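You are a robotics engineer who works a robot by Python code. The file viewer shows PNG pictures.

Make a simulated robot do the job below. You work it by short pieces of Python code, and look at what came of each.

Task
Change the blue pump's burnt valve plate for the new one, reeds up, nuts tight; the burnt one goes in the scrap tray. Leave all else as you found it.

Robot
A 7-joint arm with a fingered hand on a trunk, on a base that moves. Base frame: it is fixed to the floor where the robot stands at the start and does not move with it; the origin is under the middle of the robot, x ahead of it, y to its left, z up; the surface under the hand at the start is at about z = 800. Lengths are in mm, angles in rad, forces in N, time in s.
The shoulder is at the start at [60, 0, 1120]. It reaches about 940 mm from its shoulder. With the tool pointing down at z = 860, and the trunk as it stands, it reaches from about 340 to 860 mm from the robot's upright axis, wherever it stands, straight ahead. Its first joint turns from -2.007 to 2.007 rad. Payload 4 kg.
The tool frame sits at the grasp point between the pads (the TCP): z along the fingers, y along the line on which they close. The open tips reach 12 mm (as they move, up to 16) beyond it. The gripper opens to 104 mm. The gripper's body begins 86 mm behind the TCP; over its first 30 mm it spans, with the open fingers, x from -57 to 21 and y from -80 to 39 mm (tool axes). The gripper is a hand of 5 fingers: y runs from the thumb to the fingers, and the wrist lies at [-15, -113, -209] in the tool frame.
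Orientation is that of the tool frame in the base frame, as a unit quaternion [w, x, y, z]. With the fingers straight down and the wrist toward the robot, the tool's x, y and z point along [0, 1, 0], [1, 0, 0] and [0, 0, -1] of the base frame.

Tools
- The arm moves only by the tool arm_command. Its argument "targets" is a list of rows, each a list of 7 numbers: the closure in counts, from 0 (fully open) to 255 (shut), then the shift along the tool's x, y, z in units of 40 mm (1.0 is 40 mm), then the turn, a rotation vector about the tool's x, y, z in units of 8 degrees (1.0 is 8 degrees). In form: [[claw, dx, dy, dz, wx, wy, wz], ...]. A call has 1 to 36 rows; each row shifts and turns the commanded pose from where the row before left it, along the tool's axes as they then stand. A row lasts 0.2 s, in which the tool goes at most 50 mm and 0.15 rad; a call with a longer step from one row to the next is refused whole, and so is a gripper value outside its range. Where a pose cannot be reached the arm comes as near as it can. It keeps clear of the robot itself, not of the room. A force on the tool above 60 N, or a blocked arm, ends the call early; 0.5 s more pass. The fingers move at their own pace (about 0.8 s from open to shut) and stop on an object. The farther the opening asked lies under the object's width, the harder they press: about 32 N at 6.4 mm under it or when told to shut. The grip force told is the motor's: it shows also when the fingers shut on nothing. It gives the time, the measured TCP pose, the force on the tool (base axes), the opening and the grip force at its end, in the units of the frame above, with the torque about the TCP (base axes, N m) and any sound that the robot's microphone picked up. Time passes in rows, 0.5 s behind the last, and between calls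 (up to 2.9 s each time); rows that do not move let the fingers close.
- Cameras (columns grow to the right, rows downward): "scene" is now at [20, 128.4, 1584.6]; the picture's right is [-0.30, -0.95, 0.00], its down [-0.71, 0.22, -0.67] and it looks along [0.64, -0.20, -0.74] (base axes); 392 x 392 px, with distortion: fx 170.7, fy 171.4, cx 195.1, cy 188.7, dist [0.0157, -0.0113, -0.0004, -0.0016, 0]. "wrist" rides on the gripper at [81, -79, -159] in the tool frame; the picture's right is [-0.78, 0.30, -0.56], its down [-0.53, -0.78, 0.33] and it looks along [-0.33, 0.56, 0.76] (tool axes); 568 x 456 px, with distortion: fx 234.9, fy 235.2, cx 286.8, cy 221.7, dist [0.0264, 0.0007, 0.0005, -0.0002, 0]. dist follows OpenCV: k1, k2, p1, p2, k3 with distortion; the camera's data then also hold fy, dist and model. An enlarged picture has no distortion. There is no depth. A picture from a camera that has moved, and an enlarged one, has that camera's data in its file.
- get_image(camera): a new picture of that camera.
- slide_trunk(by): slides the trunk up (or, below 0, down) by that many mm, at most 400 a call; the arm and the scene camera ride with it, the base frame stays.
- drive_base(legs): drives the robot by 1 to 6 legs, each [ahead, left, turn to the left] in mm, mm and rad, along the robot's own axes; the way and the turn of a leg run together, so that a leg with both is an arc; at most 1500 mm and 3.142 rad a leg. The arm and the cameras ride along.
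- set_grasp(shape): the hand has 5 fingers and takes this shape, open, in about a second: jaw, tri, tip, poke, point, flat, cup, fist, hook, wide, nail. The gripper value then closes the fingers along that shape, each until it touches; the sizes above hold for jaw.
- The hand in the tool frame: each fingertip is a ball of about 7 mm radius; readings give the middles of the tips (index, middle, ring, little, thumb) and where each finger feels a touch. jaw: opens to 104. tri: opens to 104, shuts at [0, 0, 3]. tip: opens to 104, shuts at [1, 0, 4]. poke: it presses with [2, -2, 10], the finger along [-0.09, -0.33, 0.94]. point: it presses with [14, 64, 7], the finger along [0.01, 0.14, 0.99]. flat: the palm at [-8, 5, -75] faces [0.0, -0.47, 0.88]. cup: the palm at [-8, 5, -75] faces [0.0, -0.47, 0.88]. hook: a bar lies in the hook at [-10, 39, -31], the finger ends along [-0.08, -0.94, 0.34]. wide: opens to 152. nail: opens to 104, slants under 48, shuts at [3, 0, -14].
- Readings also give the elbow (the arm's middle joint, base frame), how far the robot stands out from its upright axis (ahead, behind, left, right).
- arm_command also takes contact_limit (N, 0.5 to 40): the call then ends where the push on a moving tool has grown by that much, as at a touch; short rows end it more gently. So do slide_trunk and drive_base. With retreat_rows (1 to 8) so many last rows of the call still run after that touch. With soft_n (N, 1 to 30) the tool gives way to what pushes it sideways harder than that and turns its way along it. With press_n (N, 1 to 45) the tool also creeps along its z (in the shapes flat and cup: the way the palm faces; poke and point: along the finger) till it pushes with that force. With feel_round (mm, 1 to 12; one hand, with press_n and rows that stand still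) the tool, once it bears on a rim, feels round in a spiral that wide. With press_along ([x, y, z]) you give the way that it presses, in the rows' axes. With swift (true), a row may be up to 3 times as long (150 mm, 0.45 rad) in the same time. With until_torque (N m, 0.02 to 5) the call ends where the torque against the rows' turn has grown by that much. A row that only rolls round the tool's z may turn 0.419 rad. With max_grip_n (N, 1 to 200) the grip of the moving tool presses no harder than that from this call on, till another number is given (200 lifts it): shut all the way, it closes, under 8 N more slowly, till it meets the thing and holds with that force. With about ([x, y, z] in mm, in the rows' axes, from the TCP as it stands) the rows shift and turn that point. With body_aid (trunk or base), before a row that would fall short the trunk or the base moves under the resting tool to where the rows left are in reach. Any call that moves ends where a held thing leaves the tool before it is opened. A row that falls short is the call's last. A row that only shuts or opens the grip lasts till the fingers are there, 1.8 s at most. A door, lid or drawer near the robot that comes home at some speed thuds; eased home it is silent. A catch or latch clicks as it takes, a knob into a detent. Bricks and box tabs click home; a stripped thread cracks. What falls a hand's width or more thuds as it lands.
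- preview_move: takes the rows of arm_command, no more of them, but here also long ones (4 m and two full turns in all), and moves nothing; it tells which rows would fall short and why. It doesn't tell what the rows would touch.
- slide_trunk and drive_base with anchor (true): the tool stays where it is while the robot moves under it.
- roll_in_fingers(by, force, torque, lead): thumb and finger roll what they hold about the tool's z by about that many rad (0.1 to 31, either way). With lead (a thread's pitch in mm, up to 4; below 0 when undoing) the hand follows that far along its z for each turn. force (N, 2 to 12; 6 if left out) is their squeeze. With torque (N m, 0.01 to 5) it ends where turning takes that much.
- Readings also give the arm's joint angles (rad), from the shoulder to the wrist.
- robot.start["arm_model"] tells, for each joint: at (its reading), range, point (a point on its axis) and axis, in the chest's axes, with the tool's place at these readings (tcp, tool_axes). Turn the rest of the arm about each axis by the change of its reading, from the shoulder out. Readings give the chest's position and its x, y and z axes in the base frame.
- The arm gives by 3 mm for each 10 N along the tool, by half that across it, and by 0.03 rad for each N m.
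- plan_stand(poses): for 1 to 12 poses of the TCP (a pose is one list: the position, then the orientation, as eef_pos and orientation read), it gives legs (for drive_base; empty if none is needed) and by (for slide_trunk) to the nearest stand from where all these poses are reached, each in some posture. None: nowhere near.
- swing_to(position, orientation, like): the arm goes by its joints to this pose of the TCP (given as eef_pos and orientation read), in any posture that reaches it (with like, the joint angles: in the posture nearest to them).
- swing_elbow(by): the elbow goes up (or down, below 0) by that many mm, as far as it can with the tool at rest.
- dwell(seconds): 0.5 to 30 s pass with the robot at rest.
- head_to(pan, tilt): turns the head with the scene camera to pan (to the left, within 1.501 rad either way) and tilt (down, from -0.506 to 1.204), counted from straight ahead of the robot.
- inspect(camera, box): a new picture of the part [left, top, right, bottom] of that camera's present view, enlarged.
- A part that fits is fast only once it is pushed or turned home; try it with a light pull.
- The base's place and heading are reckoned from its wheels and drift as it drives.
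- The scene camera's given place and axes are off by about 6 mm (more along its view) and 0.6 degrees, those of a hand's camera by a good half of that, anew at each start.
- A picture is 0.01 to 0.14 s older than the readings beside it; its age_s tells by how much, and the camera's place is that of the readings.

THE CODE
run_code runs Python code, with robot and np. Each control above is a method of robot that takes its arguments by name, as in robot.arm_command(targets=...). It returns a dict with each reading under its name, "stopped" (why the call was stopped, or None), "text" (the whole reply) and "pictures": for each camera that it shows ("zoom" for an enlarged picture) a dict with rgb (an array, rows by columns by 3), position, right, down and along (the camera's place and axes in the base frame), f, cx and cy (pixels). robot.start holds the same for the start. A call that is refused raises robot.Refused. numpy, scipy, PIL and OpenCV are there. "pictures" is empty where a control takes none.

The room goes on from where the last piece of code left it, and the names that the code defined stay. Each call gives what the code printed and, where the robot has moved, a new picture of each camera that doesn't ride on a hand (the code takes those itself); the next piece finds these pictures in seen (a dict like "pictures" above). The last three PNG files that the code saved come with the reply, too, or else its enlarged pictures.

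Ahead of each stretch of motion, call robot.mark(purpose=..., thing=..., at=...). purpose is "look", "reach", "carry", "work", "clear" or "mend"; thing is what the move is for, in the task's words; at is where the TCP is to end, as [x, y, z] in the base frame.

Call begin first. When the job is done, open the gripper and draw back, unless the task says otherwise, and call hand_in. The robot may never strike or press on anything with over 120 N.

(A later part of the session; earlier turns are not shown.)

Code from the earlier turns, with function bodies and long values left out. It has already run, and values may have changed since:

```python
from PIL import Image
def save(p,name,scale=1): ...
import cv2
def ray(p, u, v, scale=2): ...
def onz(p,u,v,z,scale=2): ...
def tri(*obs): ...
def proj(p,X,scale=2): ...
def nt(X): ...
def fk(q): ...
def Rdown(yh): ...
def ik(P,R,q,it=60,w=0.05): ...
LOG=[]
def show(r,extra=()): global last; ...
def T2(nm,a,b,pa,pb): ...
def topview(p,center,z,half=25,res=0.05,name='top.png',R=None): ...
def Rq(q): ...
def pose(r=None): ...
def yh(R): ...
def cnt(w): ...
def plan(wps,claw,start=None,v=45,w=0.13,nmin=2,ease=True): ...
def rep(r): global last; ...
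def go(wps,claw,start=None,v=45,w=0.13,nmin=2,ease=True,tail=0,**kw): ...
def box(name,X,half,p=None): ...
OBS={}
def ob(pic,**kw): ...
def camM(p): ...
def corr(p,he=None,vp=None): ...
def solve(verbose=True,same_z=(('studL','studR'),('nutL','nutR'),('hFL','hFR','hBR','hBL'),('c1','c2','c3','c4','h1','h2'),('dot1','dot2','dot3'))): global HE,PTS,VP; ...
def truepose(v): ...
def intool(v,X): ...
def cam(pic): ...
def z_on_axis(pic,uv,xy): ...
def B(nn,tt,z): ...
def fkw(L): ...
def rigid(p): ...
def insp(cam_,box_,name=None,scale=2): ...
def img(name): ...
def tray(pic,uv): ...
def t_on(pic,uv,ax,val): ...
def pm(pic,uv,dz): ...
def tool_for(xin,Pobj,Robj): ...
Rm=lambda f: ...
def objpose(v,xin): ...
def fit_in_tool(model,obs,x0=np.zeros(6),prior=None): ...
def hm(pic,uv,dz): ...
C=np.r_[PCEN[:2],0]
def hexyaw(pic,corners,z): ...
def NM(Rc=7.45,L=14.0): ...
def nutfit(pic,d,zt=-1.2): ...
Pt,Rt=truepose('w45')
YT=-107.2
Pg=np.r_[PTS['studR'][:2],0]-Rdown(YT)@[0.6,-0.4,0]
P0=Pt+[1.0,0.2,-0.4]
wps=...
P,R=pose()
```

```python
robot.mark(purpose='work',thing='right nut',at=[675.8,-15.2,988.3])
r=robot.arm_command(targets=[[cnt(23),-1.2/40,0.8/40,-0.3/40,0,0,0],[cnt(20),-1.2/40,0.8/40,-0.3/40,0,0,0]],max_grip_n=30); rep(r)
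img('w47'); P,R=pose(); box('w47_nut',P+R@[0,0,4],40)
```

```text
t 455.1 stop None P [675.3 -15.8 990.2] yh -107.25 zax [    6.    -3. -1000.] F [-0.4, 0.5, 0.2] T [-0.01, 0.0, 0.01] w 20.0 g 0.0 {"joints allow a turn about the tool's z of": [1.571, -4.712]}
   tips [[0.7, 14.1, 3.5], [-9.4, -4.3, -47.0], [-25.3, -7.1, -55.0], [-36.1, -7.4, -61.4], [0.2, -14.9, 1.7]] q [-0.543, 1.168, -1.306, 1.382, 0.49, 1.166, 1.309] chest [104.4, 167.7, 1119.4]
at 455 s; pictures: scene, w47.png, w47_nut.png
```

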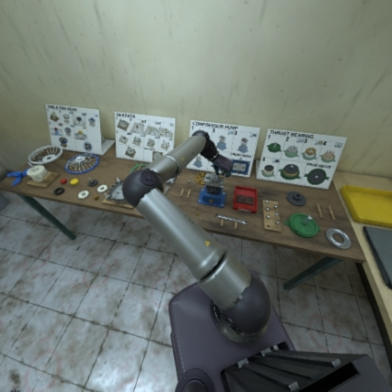

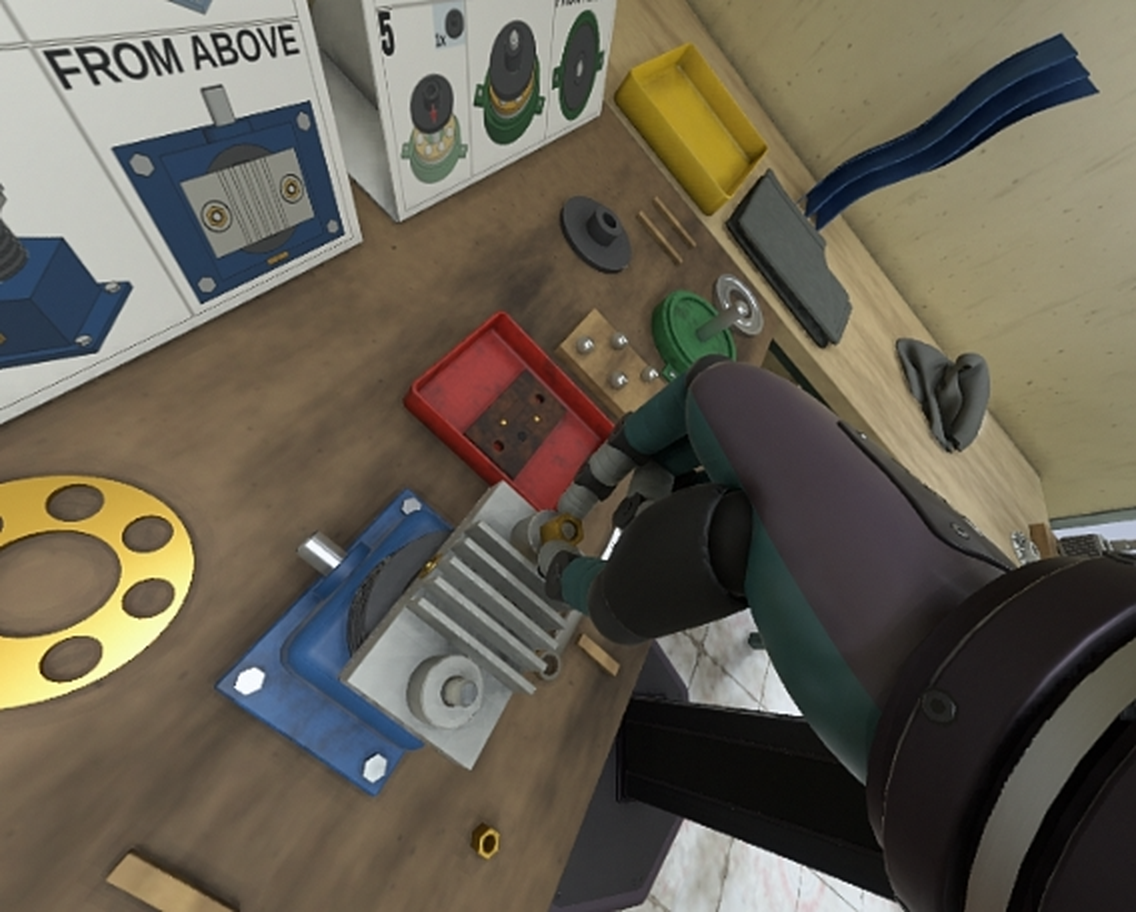

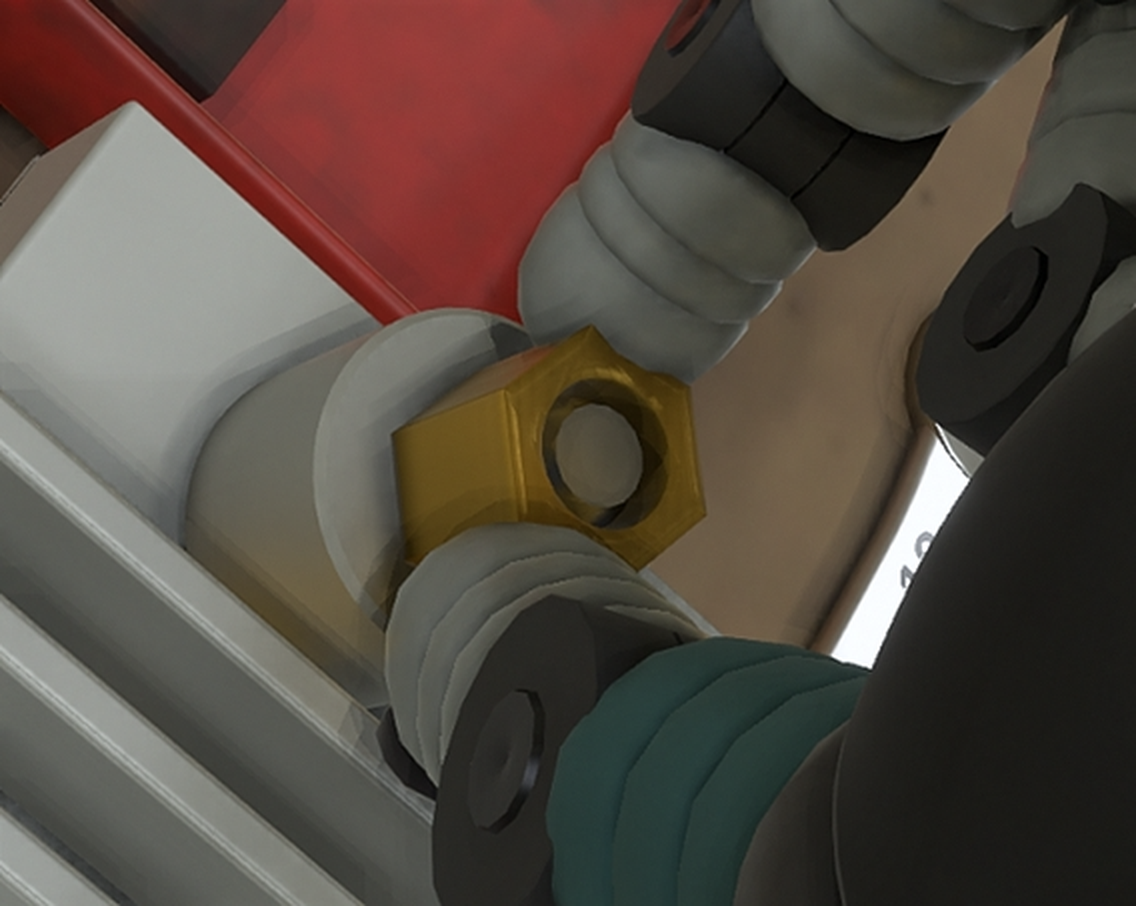

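```python
ob('w47_nut',studR=(598,455),hBR2=(134,101)); ob('w46_nut',hBR2=(190,101)); ob('w45_pump',hBR2=(553,94)); ob('w47',boltBL=(249,681),boltFL=(375,768),boltBR=(410,505),nL=(487,842),hFL2=(471,769))
solve(False); print(truepose('w47')[0],intool('w47',PTS['studR']))
```

```text
cost 108.26152525452962 HE [ 0.34 -1.17 -1.47] [-7.36 -0.7  -0.42] sd [0.34 0.36 0.59] [1.29 1.01 1.49]
[(('hFLb', 'w0_pump'), [-0.2, -2.1]), (('hFRb', 'w1_pump'), [2.1, -1.5]), (('hFR', 'w8_pump'), [2.8, -2.3]), (('hFLb', 'w11_pump'), [2.2, -0.6]), (('c2', 'w5_all'), [0.2, 2.6])]
[675.2  -15.26 989.66] [ 0.33 -0.66 -0.25]
at 455 s; pictures: none, as the robot has not moved
```

```python
r=robot.arm_command(targets=[[cnt(20),0,0,1.6/40,0,0,0]]+[[255,0,0,0,0,0,0]]*3,max_grip_n=30); rep(r)
r=robot.arm_command(targets=[[255,0,0,0,0,0,2/8]]*12,max_grip_n=30,until_torque=0.2,about=[0.35,-0.6,3]); rep(r)
img('w48'); P,R=pose(); box('w48_nut',P+R@[0,0,4],40)
```

```text
t 457.1 stop None P [674.7 -15.8 987.2] yh -107.25 zax [    5.    -5. -1000.] F [0.3, 0.6, 0.3] T [-0.06, 0.03, -0.03] w 4.1 g 30.0 {'mean force': [-0.23, -0.15, 0.1], 'touch': [[0.6, 6.4, 5.1], None, None, None, [0.3, -7.4, 2.6]], "joints allow a turn about the tool's z of": [1.571, -4.712]}
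   tips [[1.7, 9.9, 4.1], [-9.1, -2.6, -57.4], [-25.8, -5.9, -63.2], [-35.9, -6.9, -69.9], [-0.4, -10.4, 2.5]] q [-0.543, 1.171, -1.304, 1.382, 0.49, 1.164, 1.312] chest [104.3, 167.7, 1119.4]
t 460.0 stop None P [675.4 -16.  987.1] yh -131.07 zax [    9.    -4. -1000.] F [3.7, -1.3, -0.8] T [-0.06, 0.03, 0.07] w 3.3 g 30.3 {'touch': [[0.7, 5.5, 4.3], None, None, None, [-2.4, -7.0, 3.1]], "joints allow a turn about the tool's z of": [1.047, -5.061]}
   tips [[1.9, 9.2, 4.4], [-8.2, -1.9, -59.5], [-25.3, -3.5, -66.1], [-36.7, -5.7, -70.3], [-3.7, -11.0, 3.6]] q [-0.422, 1.255, -1.333, 1.169, 0.546, 1.506, 1.644] chest [104.6, 167.3, 1117.9]
at 460 s; pictures: scene, w48.png, w48_nut.png
```

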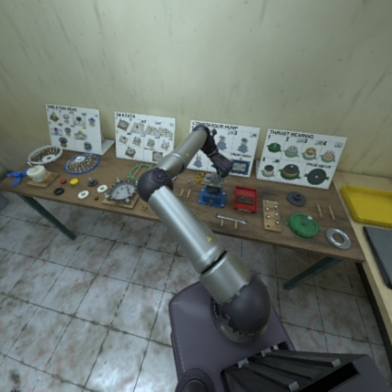

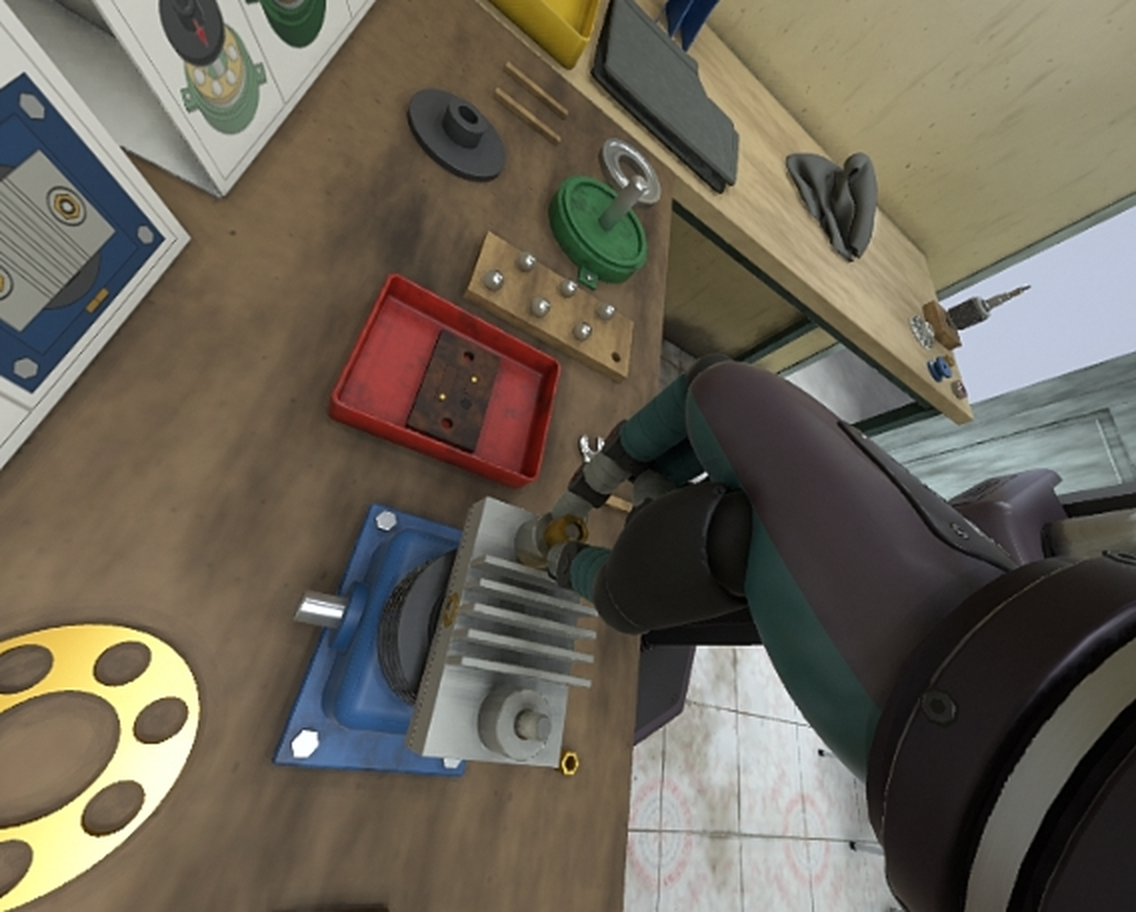

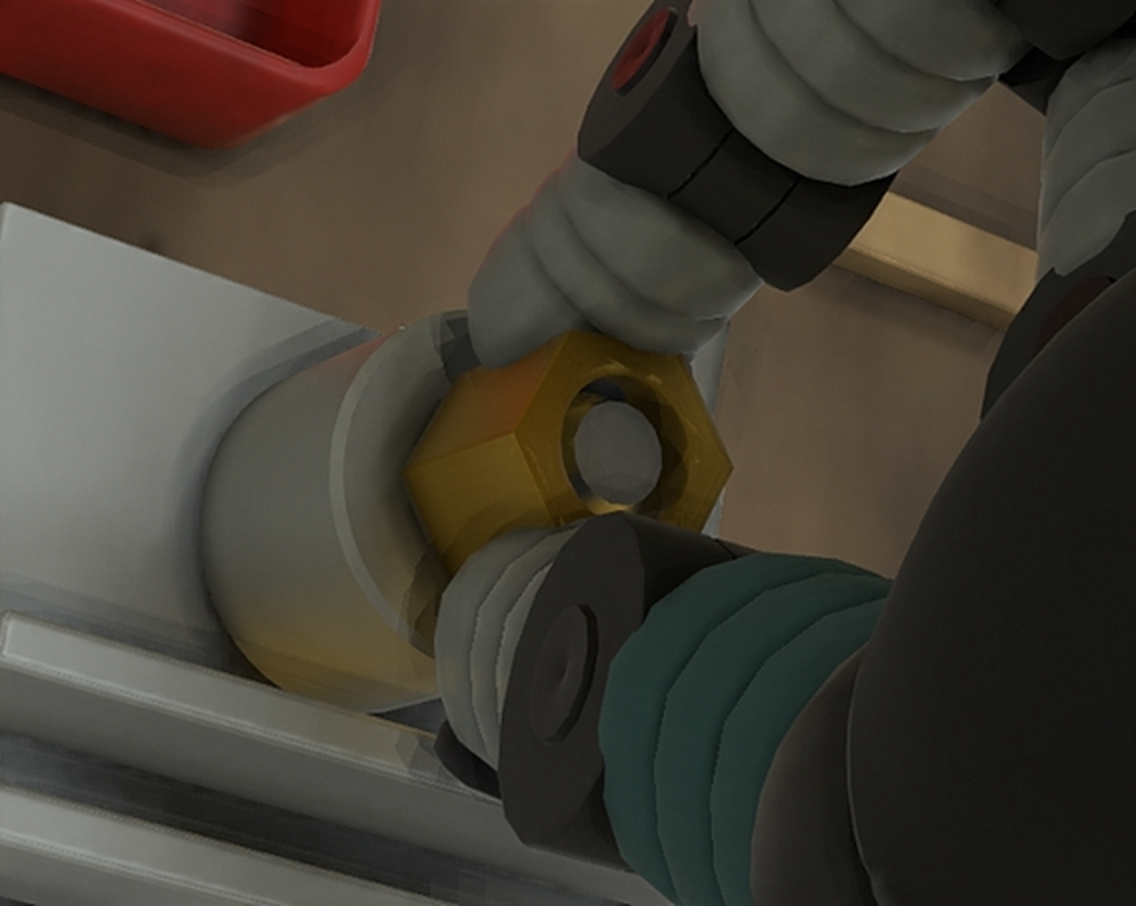

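```python
box('w48_pump',C+[0,0,960],120)
ob('w48_nut',studR=(618,452),hBR2=(4,203)); ob('w48',boltBL=(305,744),boltBR=(386,520),nL=(570,763),studL=(537,727))
solve(False); print(truepose('w48')[0],yh(truepose('w48')[1]),intool('w48',PTS['studR']))
def ang(pic,uvs,z,c):
    Q=np.array([onz(cam(pic),u,v,z) for u,v in uvs]); a=np.degrees(np.arctan2(Q[:,1]-c[1],Q[:,0]-c[0])); return (a+30)%60-30,np.linalg.norm(Q[:,:2]-c[:2],axis=1)
print(ang('w48_nut',[(513,433),(734,467),(571,331)],990.4,PTS['studR']),ang('w48_nut',[(403,473)],977.3,PTS['studR']))
print(ang('w47_nut',[(507,390),(706,514),(591,326)],990.4,PTS['studR']),ang('w47_nut',[(391,433)],977.3,PTS['studR']))
r=robot.dwell(seconds=0.5) if False else None
```

```text
cost 113.8679942356643 HE [ 0.35 -1.17 -1.43] [-7.32 -0.76 -0.41] sd [0.33 0.36 0.59] [1.28 1.   1.49]
[(('hFLb', 'w0_pump'), [-0.2, -2.1]), (('studL', 'w48'), [5.0, 0.7]), (('hFRb', 'w1_pump'), [2.1, -1.5]), (('hFR', 'w8_pump'), [2.8, -2.3]), (('hFLb', 'w11_pump'), [2.2, -0.6]), (('c2', 'w5_all'), [0.2, 2.6])]
[675.77 -16.2  987.61] -131.03800313502168 [-0.97 -1.1  -2.26]
(array([-20.49, -20.51, -20.81]), array([7.38, 7.66, 7.34])) (array([-22.03]), array([6.95]))
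(array([-19.43, -16.93, -19.82]), array([7.04, 7.66, 7.37])) (array([-20.]), array([7.17]))
at 460 s; pictures: w48_pump.png
```

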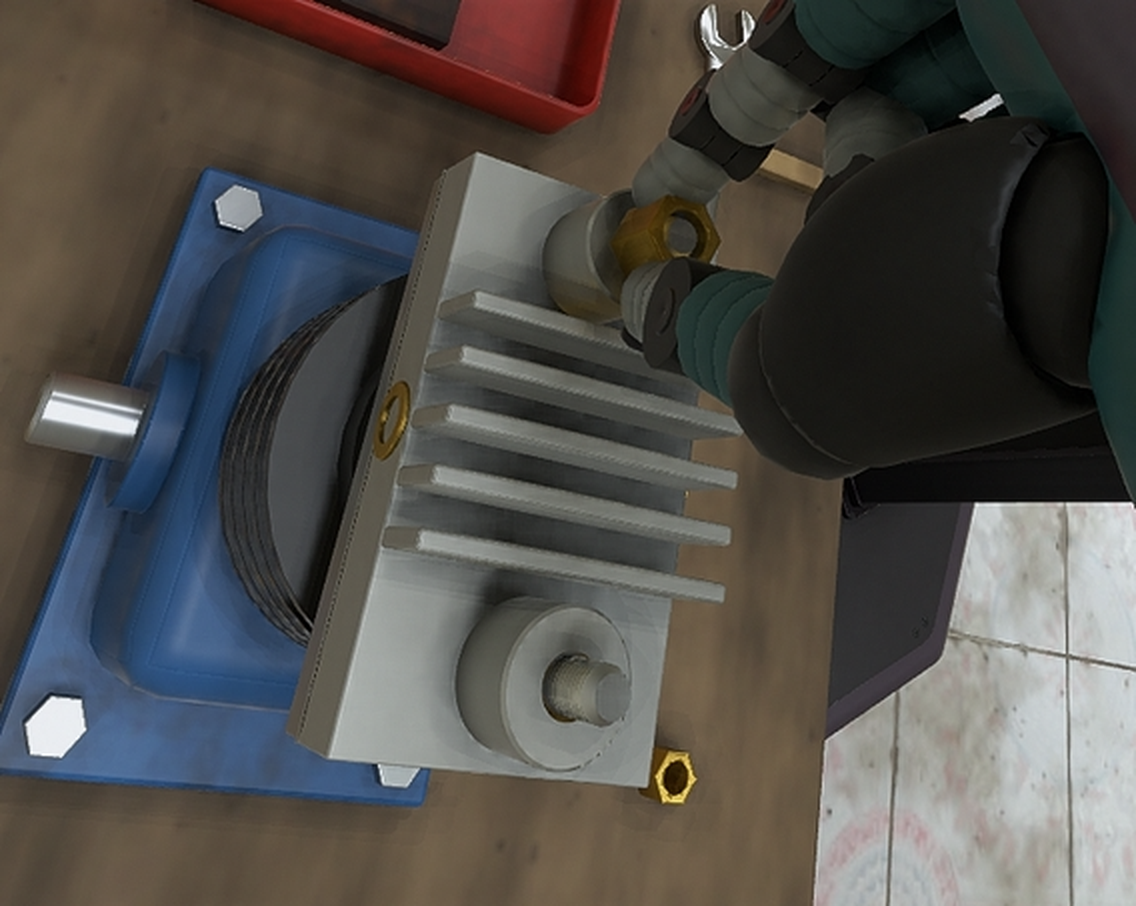

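```python
OBS['studL'].pop('w48'); ob('w48_pump',studL=(613,692),hFL2=(647,787),boltBL=(56,726),boltBR=(238,208),nL=(676,778)); solve(False)
print({k:PTS[k] for k in ('hFL','hFR','hBR','hFL2','hFR2','hBR2')})
tiles=[]
for pic in ('w3_nutR','w4_nutR','w45_nut','w46_nut'):
    c=cam(pic); X=PTS['studR']; im=topview(c,X,X[2],9,0.04,None); im=cv2.normalize(im,None,0,255,cv2.NORM_MINMAX); im=np.ascontiguousarray(im)
    o=c['position']; d=(X-o); print(pic,'view slope',d[:2]/-d[2])
    for z,col in ((1.3,(255,0,0)),(0.8,(0,255,255))):
        sh=d[:2]/-d[2]*z; cv2.circle(im,(int(round((225-sh[1]/0.04)*16)),int(round((225-sh[0]/0.04)*16))),int(4.25/0.04*16),col,1,cv2.LINE_AA,4)
    cv2.circle(im,(225*16,225*16),int(2.9/0.04*16),(0,255,0),1,cv2.LINE_AA,4)
    tiles.append(im)
Image.fromarray(np.vstack([np.hstack(tiles[:2]),np.hstack(tiles[2:])])).save('cmp.png')
```

```text
cost 117.4677714766492 HE [ 0.41 -1.17 -1.44] [-7.35 -1.02 -0.3 ] sd [0.33 0.35 0.59] [1.27 0.98 1.49]
[(('hFLb', 'w0_pump'), [-0.2, -2.1]), (('studL', 'w48_pump'), [0.2, 2.6]), (('hFL2', 'w48_pump'), [2.5, -1.4]), (('hFRb', 'w1_pump'), [2.0, -1.5]), (('hFR', 'w8_pump'), [2.9, -2.3]), (('hFLb', 'w11_pump'), [2.2, -0.6]), (('c2', 'w5_all'), [0.2, 2.6])]
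{'hFL': array([692.4 ,  69.74, 959.62]), 'hFR': array([645.05, -12.95, 959.51]), 'hBR': array([692.95, -40.46, 959.65]), 'hFL2': array([692.2 ,  69.63, 959.66]), 'hFR2': array([645.2 , -13.41, 959.12]), 'hBR2': array([693.77, -40.69, 959.26])}
w3_nutR view slope [-0.16 -0.57]
w4_nutR view slope [-0.2  -0.68]
w45_nut view slope [-0.57 -0.11]
w46_nut view slope [-0.65 -0.32]
at 460 s; pictures: cmp.png
```

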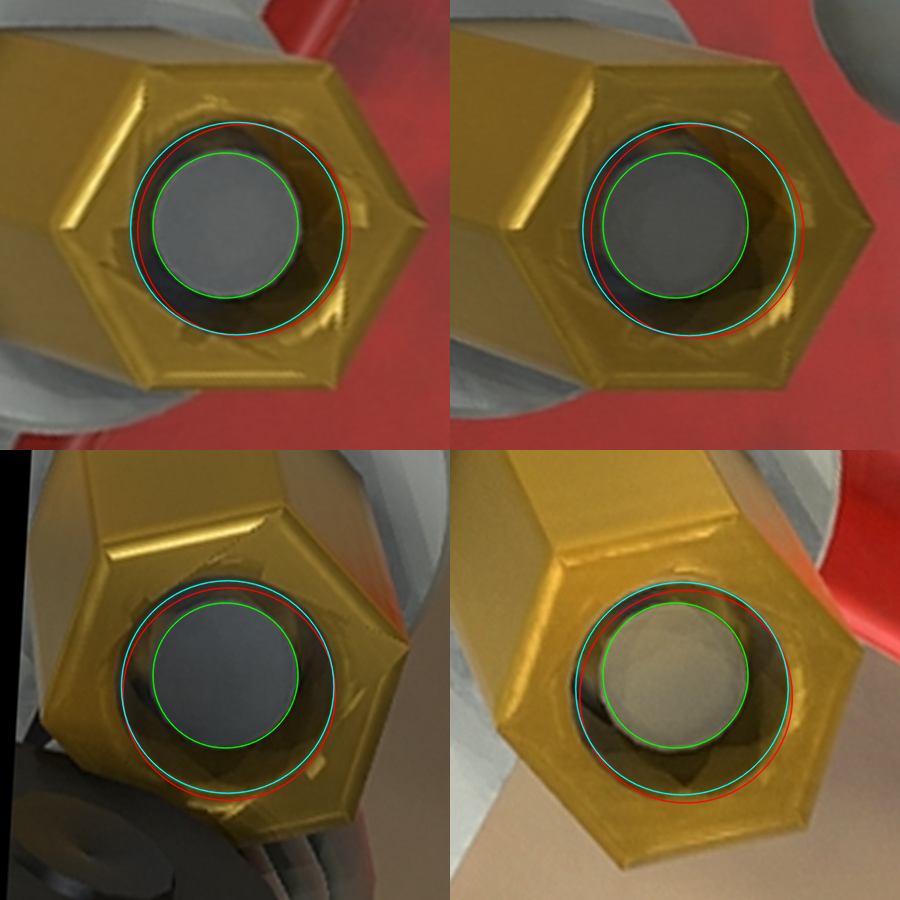

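```python
r=robot.arm_command(targets=[[255,0.1/40,0,0,0,0,2/8]]*8+[[255,0,0,0,0,0,0]]*2,max_grip_n=32,until_torque=0.12,about=[-0.9,-0.9,3]); rep(r)
img('w49'); P,R=pose(); box('w49_pump',C+[0,0,960],120); box('w49_nut',P+R@[0,0,4],40)
```

```text
t 463.2 stop None P [675.  -16.6 987.5] yh -146.97 zax [    2.    -1. -1000.] F [-1.0, 0.8, 0.2] T [-0.05, 0.01, 0.16] w 3.2 g 31.8 {'mean force': [-0.88, 1.05, 0.65], 'touch': [[0.0, 6.6, 3.7], None, None, None, [-0.5, -8.0, 3.3]], "joints allow a turn about the tool's z of": [0.873, -5.411]}
   tips [[0.0, 9.0, 4.0], [-8.2, -1.9, -59.5], [-25.3, -3.5, -66.1], [-36.7, -5.7, -70.3], [-1.7, -12.1, 2.5]] q [-0.318, 1.286, -1.318, 1.016, 0.588, 1.724, 1.88] chest [104.2, 167.4, 1117.9]
at 463 s; pictures: scene, w49.png, w49_pump.png, w49_nut.png
```

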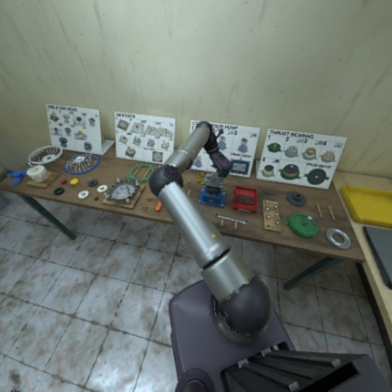

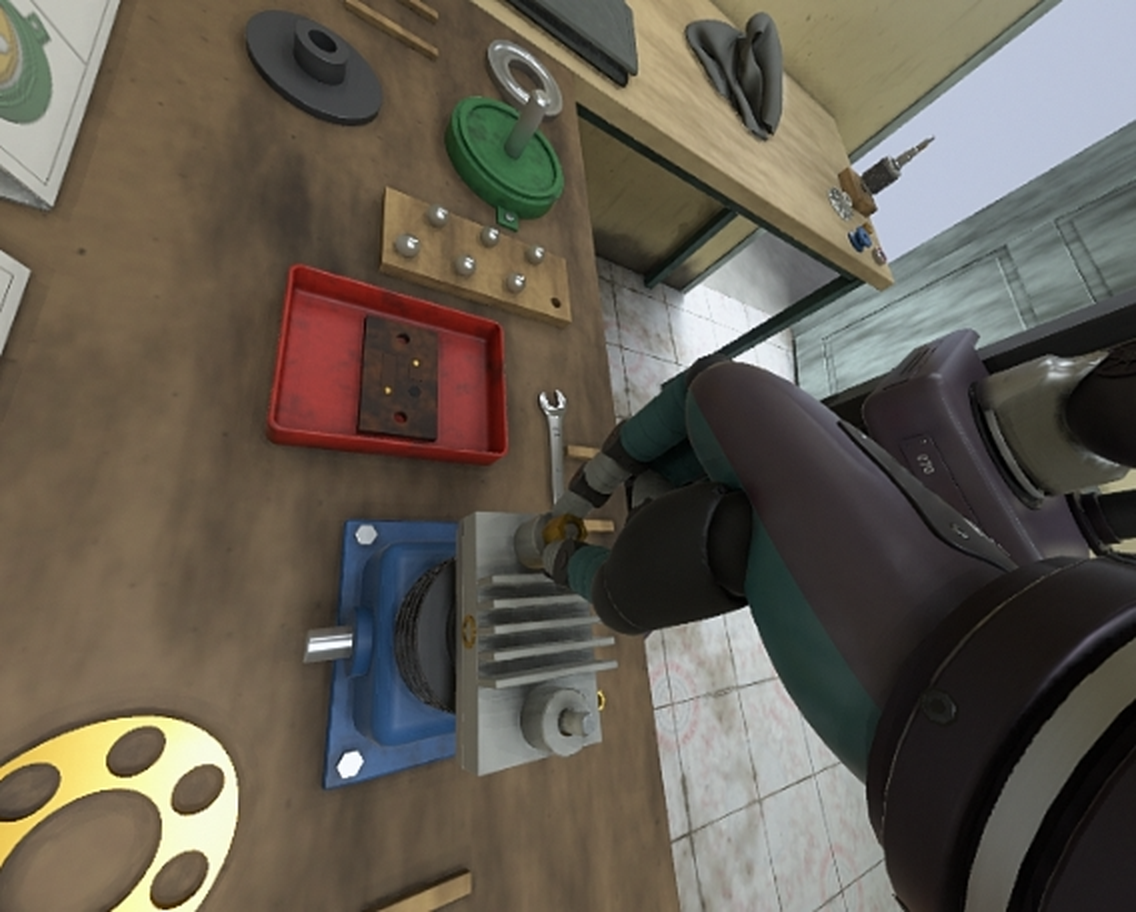

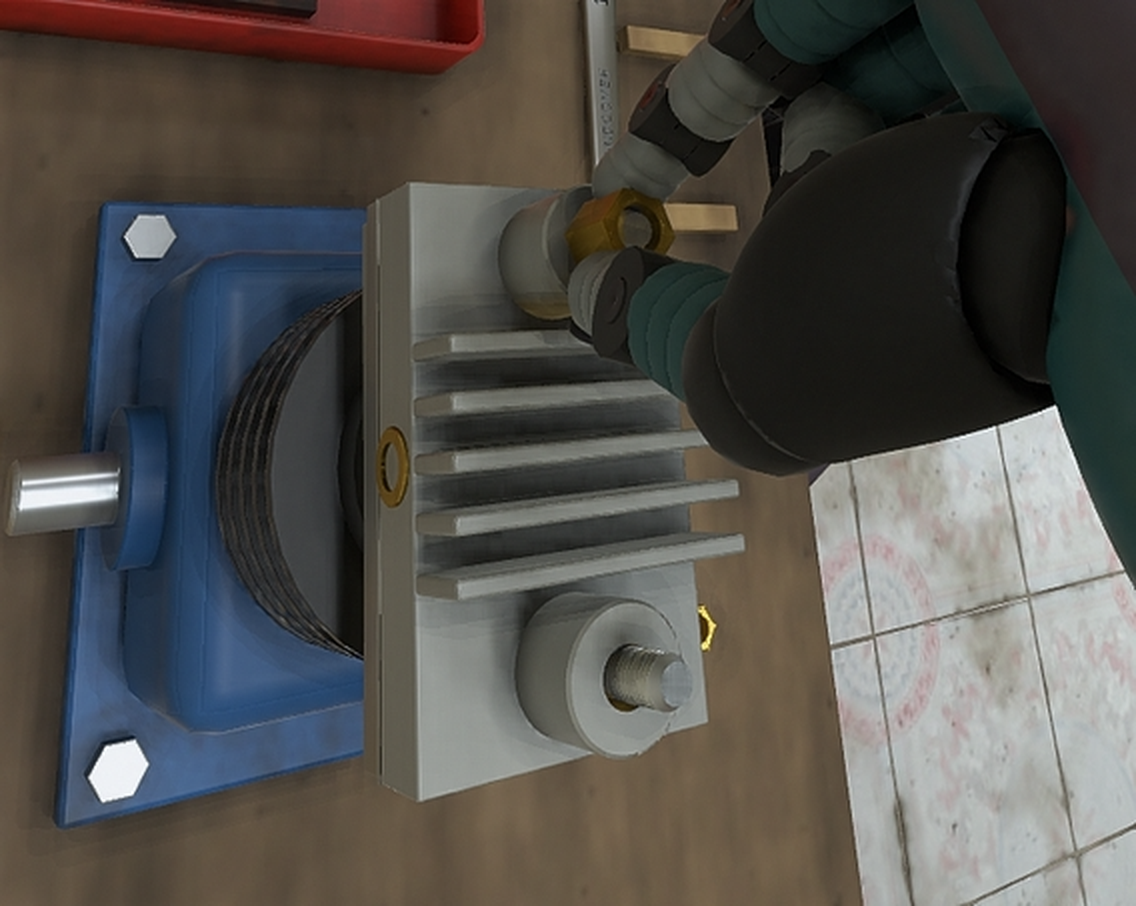

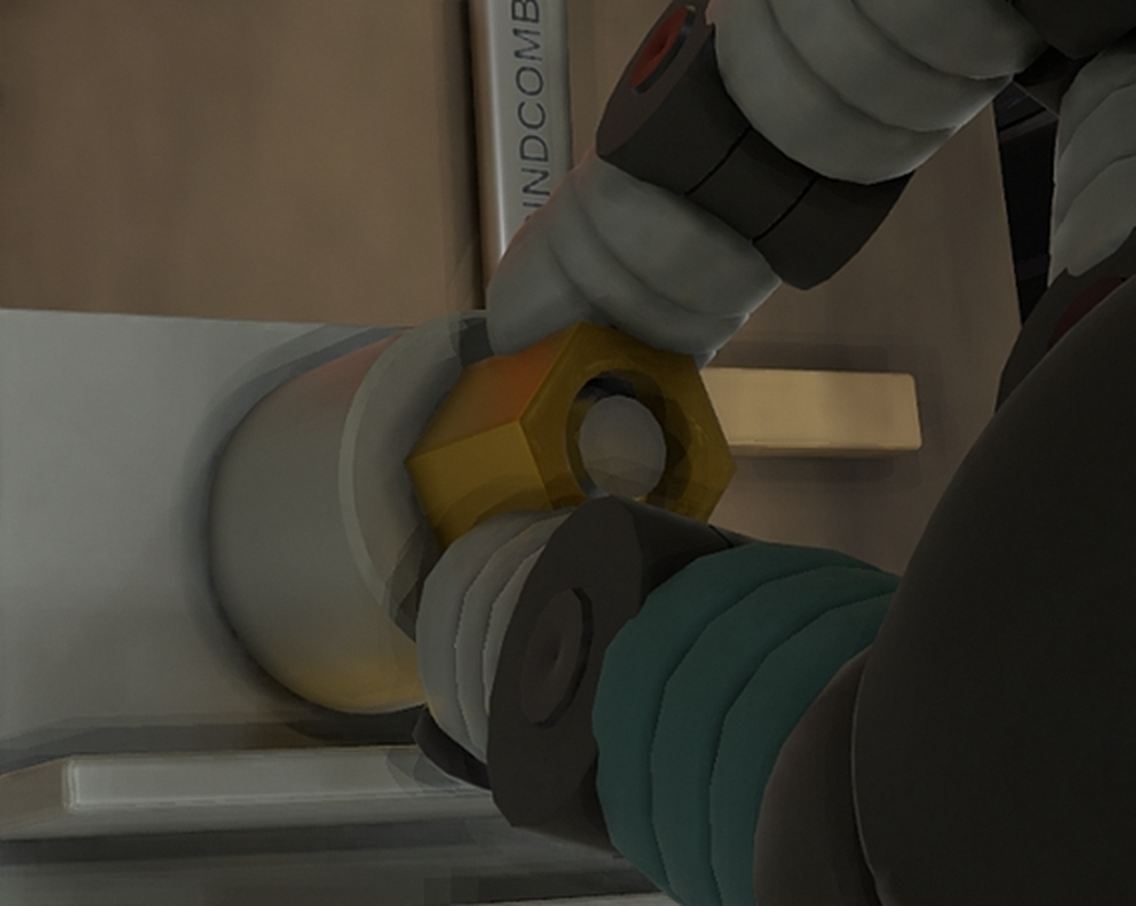

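```python
ob('w49_pump',studL=(678,682),hFL2=(707,723),hBR2=(410,183),boltBL=(118,770),boltBR=(149,237)); ob('w49_nut',studR=(623,447)); solve(False)
print(ang('w49_nut',[(521,420),(737,467),(581,322)],990.3,PTS['studR']),ang('w49_nut',[(405,461)],977.3,PTS['studR']))
print('noise of Tz in free air',np.std([L['ft_torque'][2] for L in LOG if L['grip_force']<0.5 and L['clock']<440]),np.mean([L['ft_torque'][2] for L in LOG if L['grip_force']<0.5 and L['clock']<440]))
for i in range(2):
    r=robot.dwell(seconds=0.5); print(r['ft_torque'],r.get('mean force'),[k for k in r if 'torq' in k or 'sound' in k])
rep(r)
```

```text
cost 126.78311918232788 HE [ 0.42 -1.14 -1.4 ] [-7.32 -1.04 -0.35] sd [0.33 0.35 0.58] [1.26 0.98 1.48]
[(('hFLb', 'w0_pump'), [-0.2, -2.1]), (('plFLb', 'w23_pump'), [-2.0, -0.1]), (('studL', 'w48_pump'), [0.2, 2.6]), (('hFL2', 'w49_pump'), [3.1, -4.5]), (('hFRb', 'w1_pump'), [2.0, -1.5]), (('hFR', 'w8_pump'), [2.9, -2.3]), (('hFLb', 'w11_pump'), [2.2, -0.6]), (('c2', 'w5_all'), [0.2, 2.6]), (('hFR2', 'w39_pump'), [-0.0, 2.0])]
(array([19.77, 21.58, 19.91]), array([7.22, 7.59, 7.46])) (array([19.23]), array([7.2]))
noise of Tz in free air 0.01704020565600805 0.003103448275862069
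[-0.05, 0.01, 0.16] [-0.58, 0.65, 0.17] ['ft_torque']
[0.0, 0.02, 0.17] [0.01, 0.46, -0.01] ['ft_torque']
t 464.2 stop None P [674.9 -16.4 987.5] yh -146.97 zax [    1.     2. -1000.] F [-1.0, 0.7, -0.5] T [0.0, 0.02, 0.17] w 3.2 g 31.9 {'mean force': [0.01, 0.46, -0.01], 'touch': [[-0.6, 6.0, 4.5], None, None, None, [-0.2, -8.4, 2.9]]}
   tips [[0.0, 9.0, 4.0], [-8.2, -1.9, -59.5], [-25.3, -3.5, -66.1], [-36.7, -5.7, -70.3], [-0.7, -12.4, 2.8]] q [-0.318, 1.286, -1.318, 1.016, 0.588, 1.724, 1.88] chest [104.1, 167.4, 1117.9]
at 464 s; pictures: scene
```

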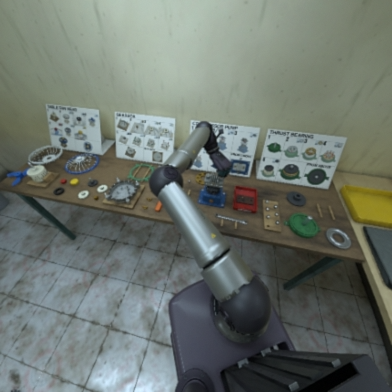

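```python
r=robot.arm_command(targets=[[255,0,0,0,0,0,2/8]]*6+[[255,0,0,0,0,0,0]]*1,max_grip_n=32,until_torque=0.08,about=[-0.4,-0.9,3]); rep(r)
img('w50'); P,R=pose(); box('w50_pump',C+[0,0,960],120); box('w50_nut',P+R@[0,0,4],40)
```

```text
t 466.9 stop None P [674.8 -16.5 987.4] yh -158.81 zax [    2.    -1. -1000.] F [0.5, 0.9, 1.1] T [-0.05, 0.04, 0.2] w 3.2 g 31.8 {'touch': [[-0.6, 6.2, 5.1], None, None, None, [-2.5, -7.6, 2.2]], "joints allow a turn about the tool's z of": [0.698, -5.585]}
   tips [[1.6, 9.0, 3.7], [-8.2, -1.9, -59.5], [-25.3, -3.5, -66.1], [-36.7, -5.7, -70.3], [-3.5, -10.8, 1.7]] q [-0.236, 1.304, -1.3, 0.908, 0.637, 1.866, 2.068] chest [105.5, 168.2, 1119.2]
at 467 s; pictures: scene, w50.png, w50_pump.png, w50_nut.png
```

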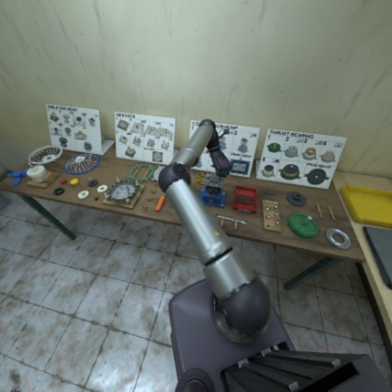

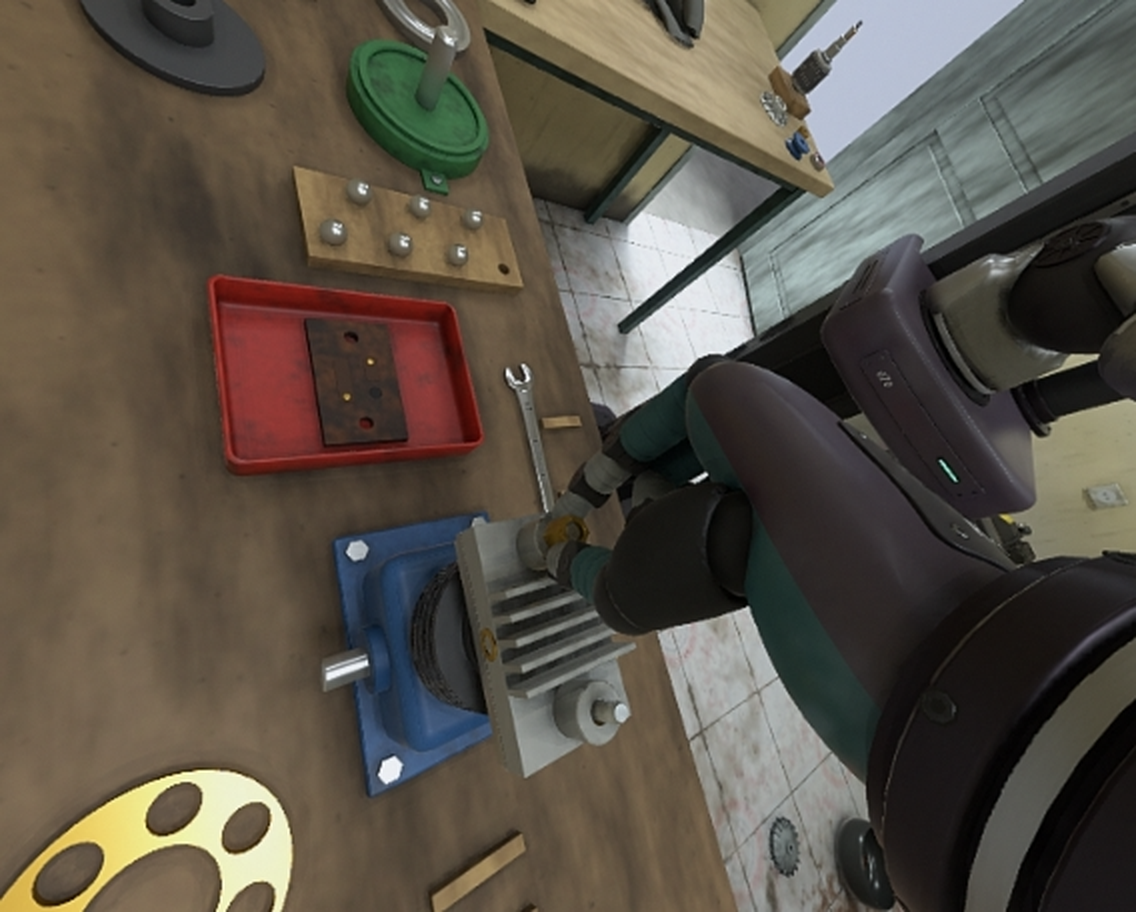

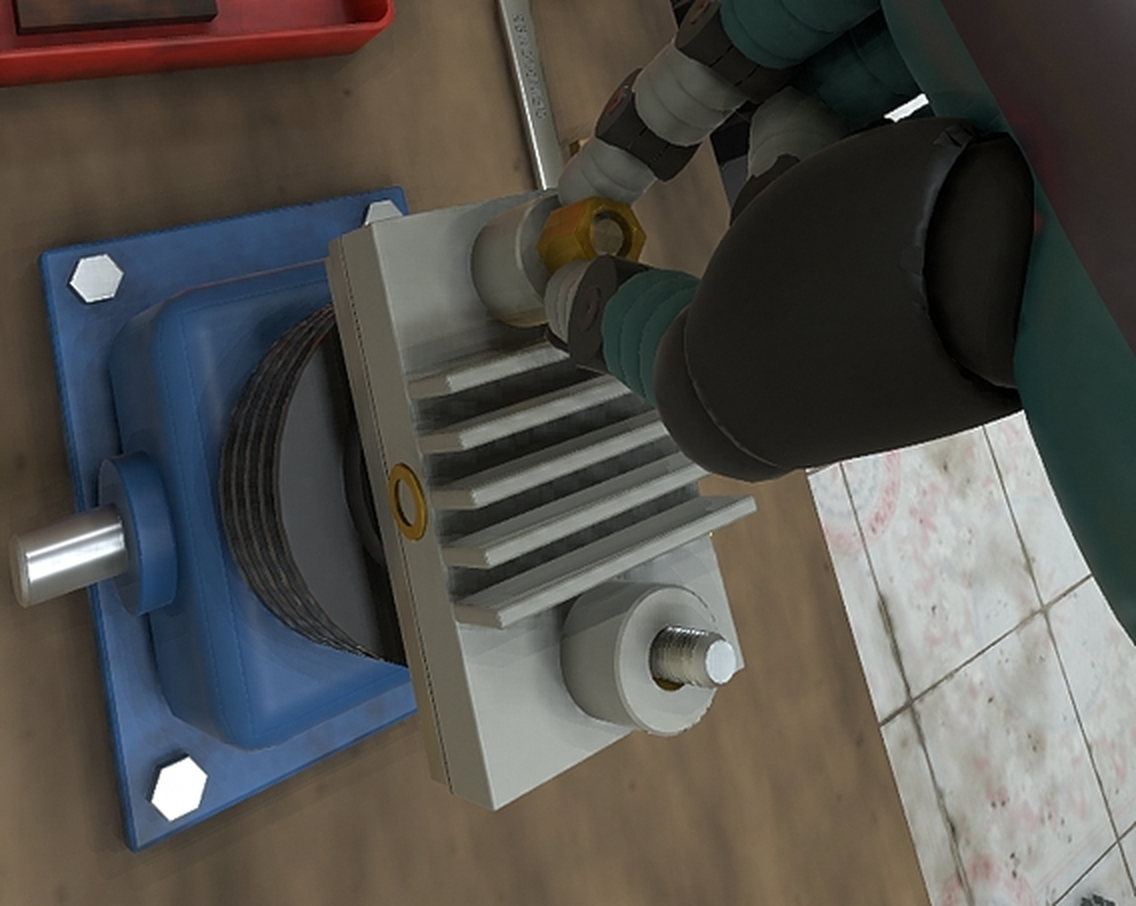

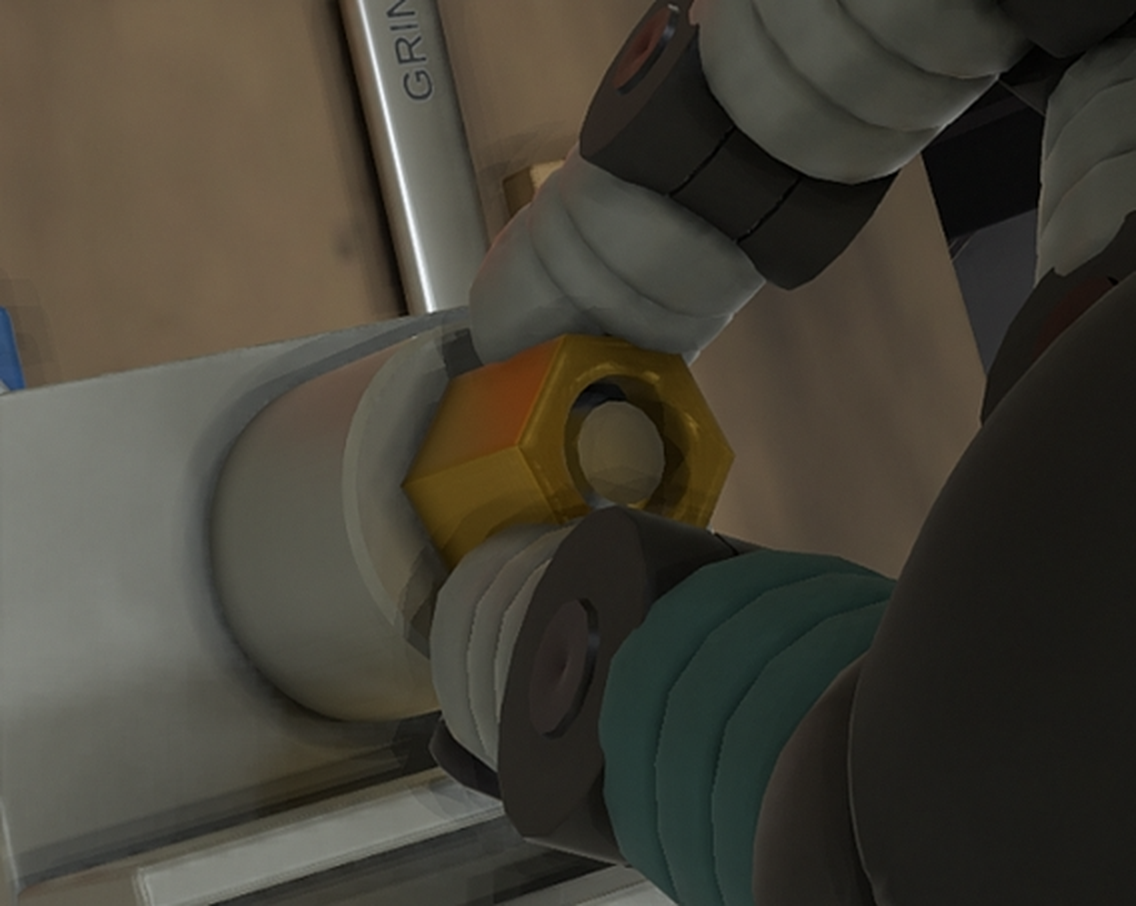

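```python
ob('w50_pump',studL=(720,661),hBR2=(372,223),boltBL=(179,788),boltBR=(96,277)); ob('w50_nut',studR=(621,453))
P,R=pose()
robot.mark(purpose='clear',thing='right nut',at=list(P+[0,0,25]))
r=robot.arm_command(targets=[[cnt(27),0,0,0,0,0,0]]*4,max_grip_n=32); rep(r)
img('w51'); P,R=pose(); box('w51_nut',P+R@[0,0,4],40)
```

```text
t 468.6 stop None P [674.8 -16.5 986.9] yh -159.22 zax [    1.     2. -1000.] F [1.2, 0.2, -0.6] T [-0.01, -0.01, 0.0] w 30.3 g 0.1 {'mean force': [0.12, 0.31, 0.62], "joints allow a turn about the tool's z of": [0.698, -5.585]}
   tips [[-0.9, 21.4, 3.6], [-8.8, -3.3, -46.8], [-25.0, -7.6, -55.5], [-36.5, -7.1, -61.3], [-0.4, -21.2, 2.6]] q [-0.232, 1.304, -1.299, 0.908, 0.641, 1.868, 2.073] chest [105.6, 168.2, 1119.2]
at 469 s; pictures: scene, w51.png, w51_nut.png
```

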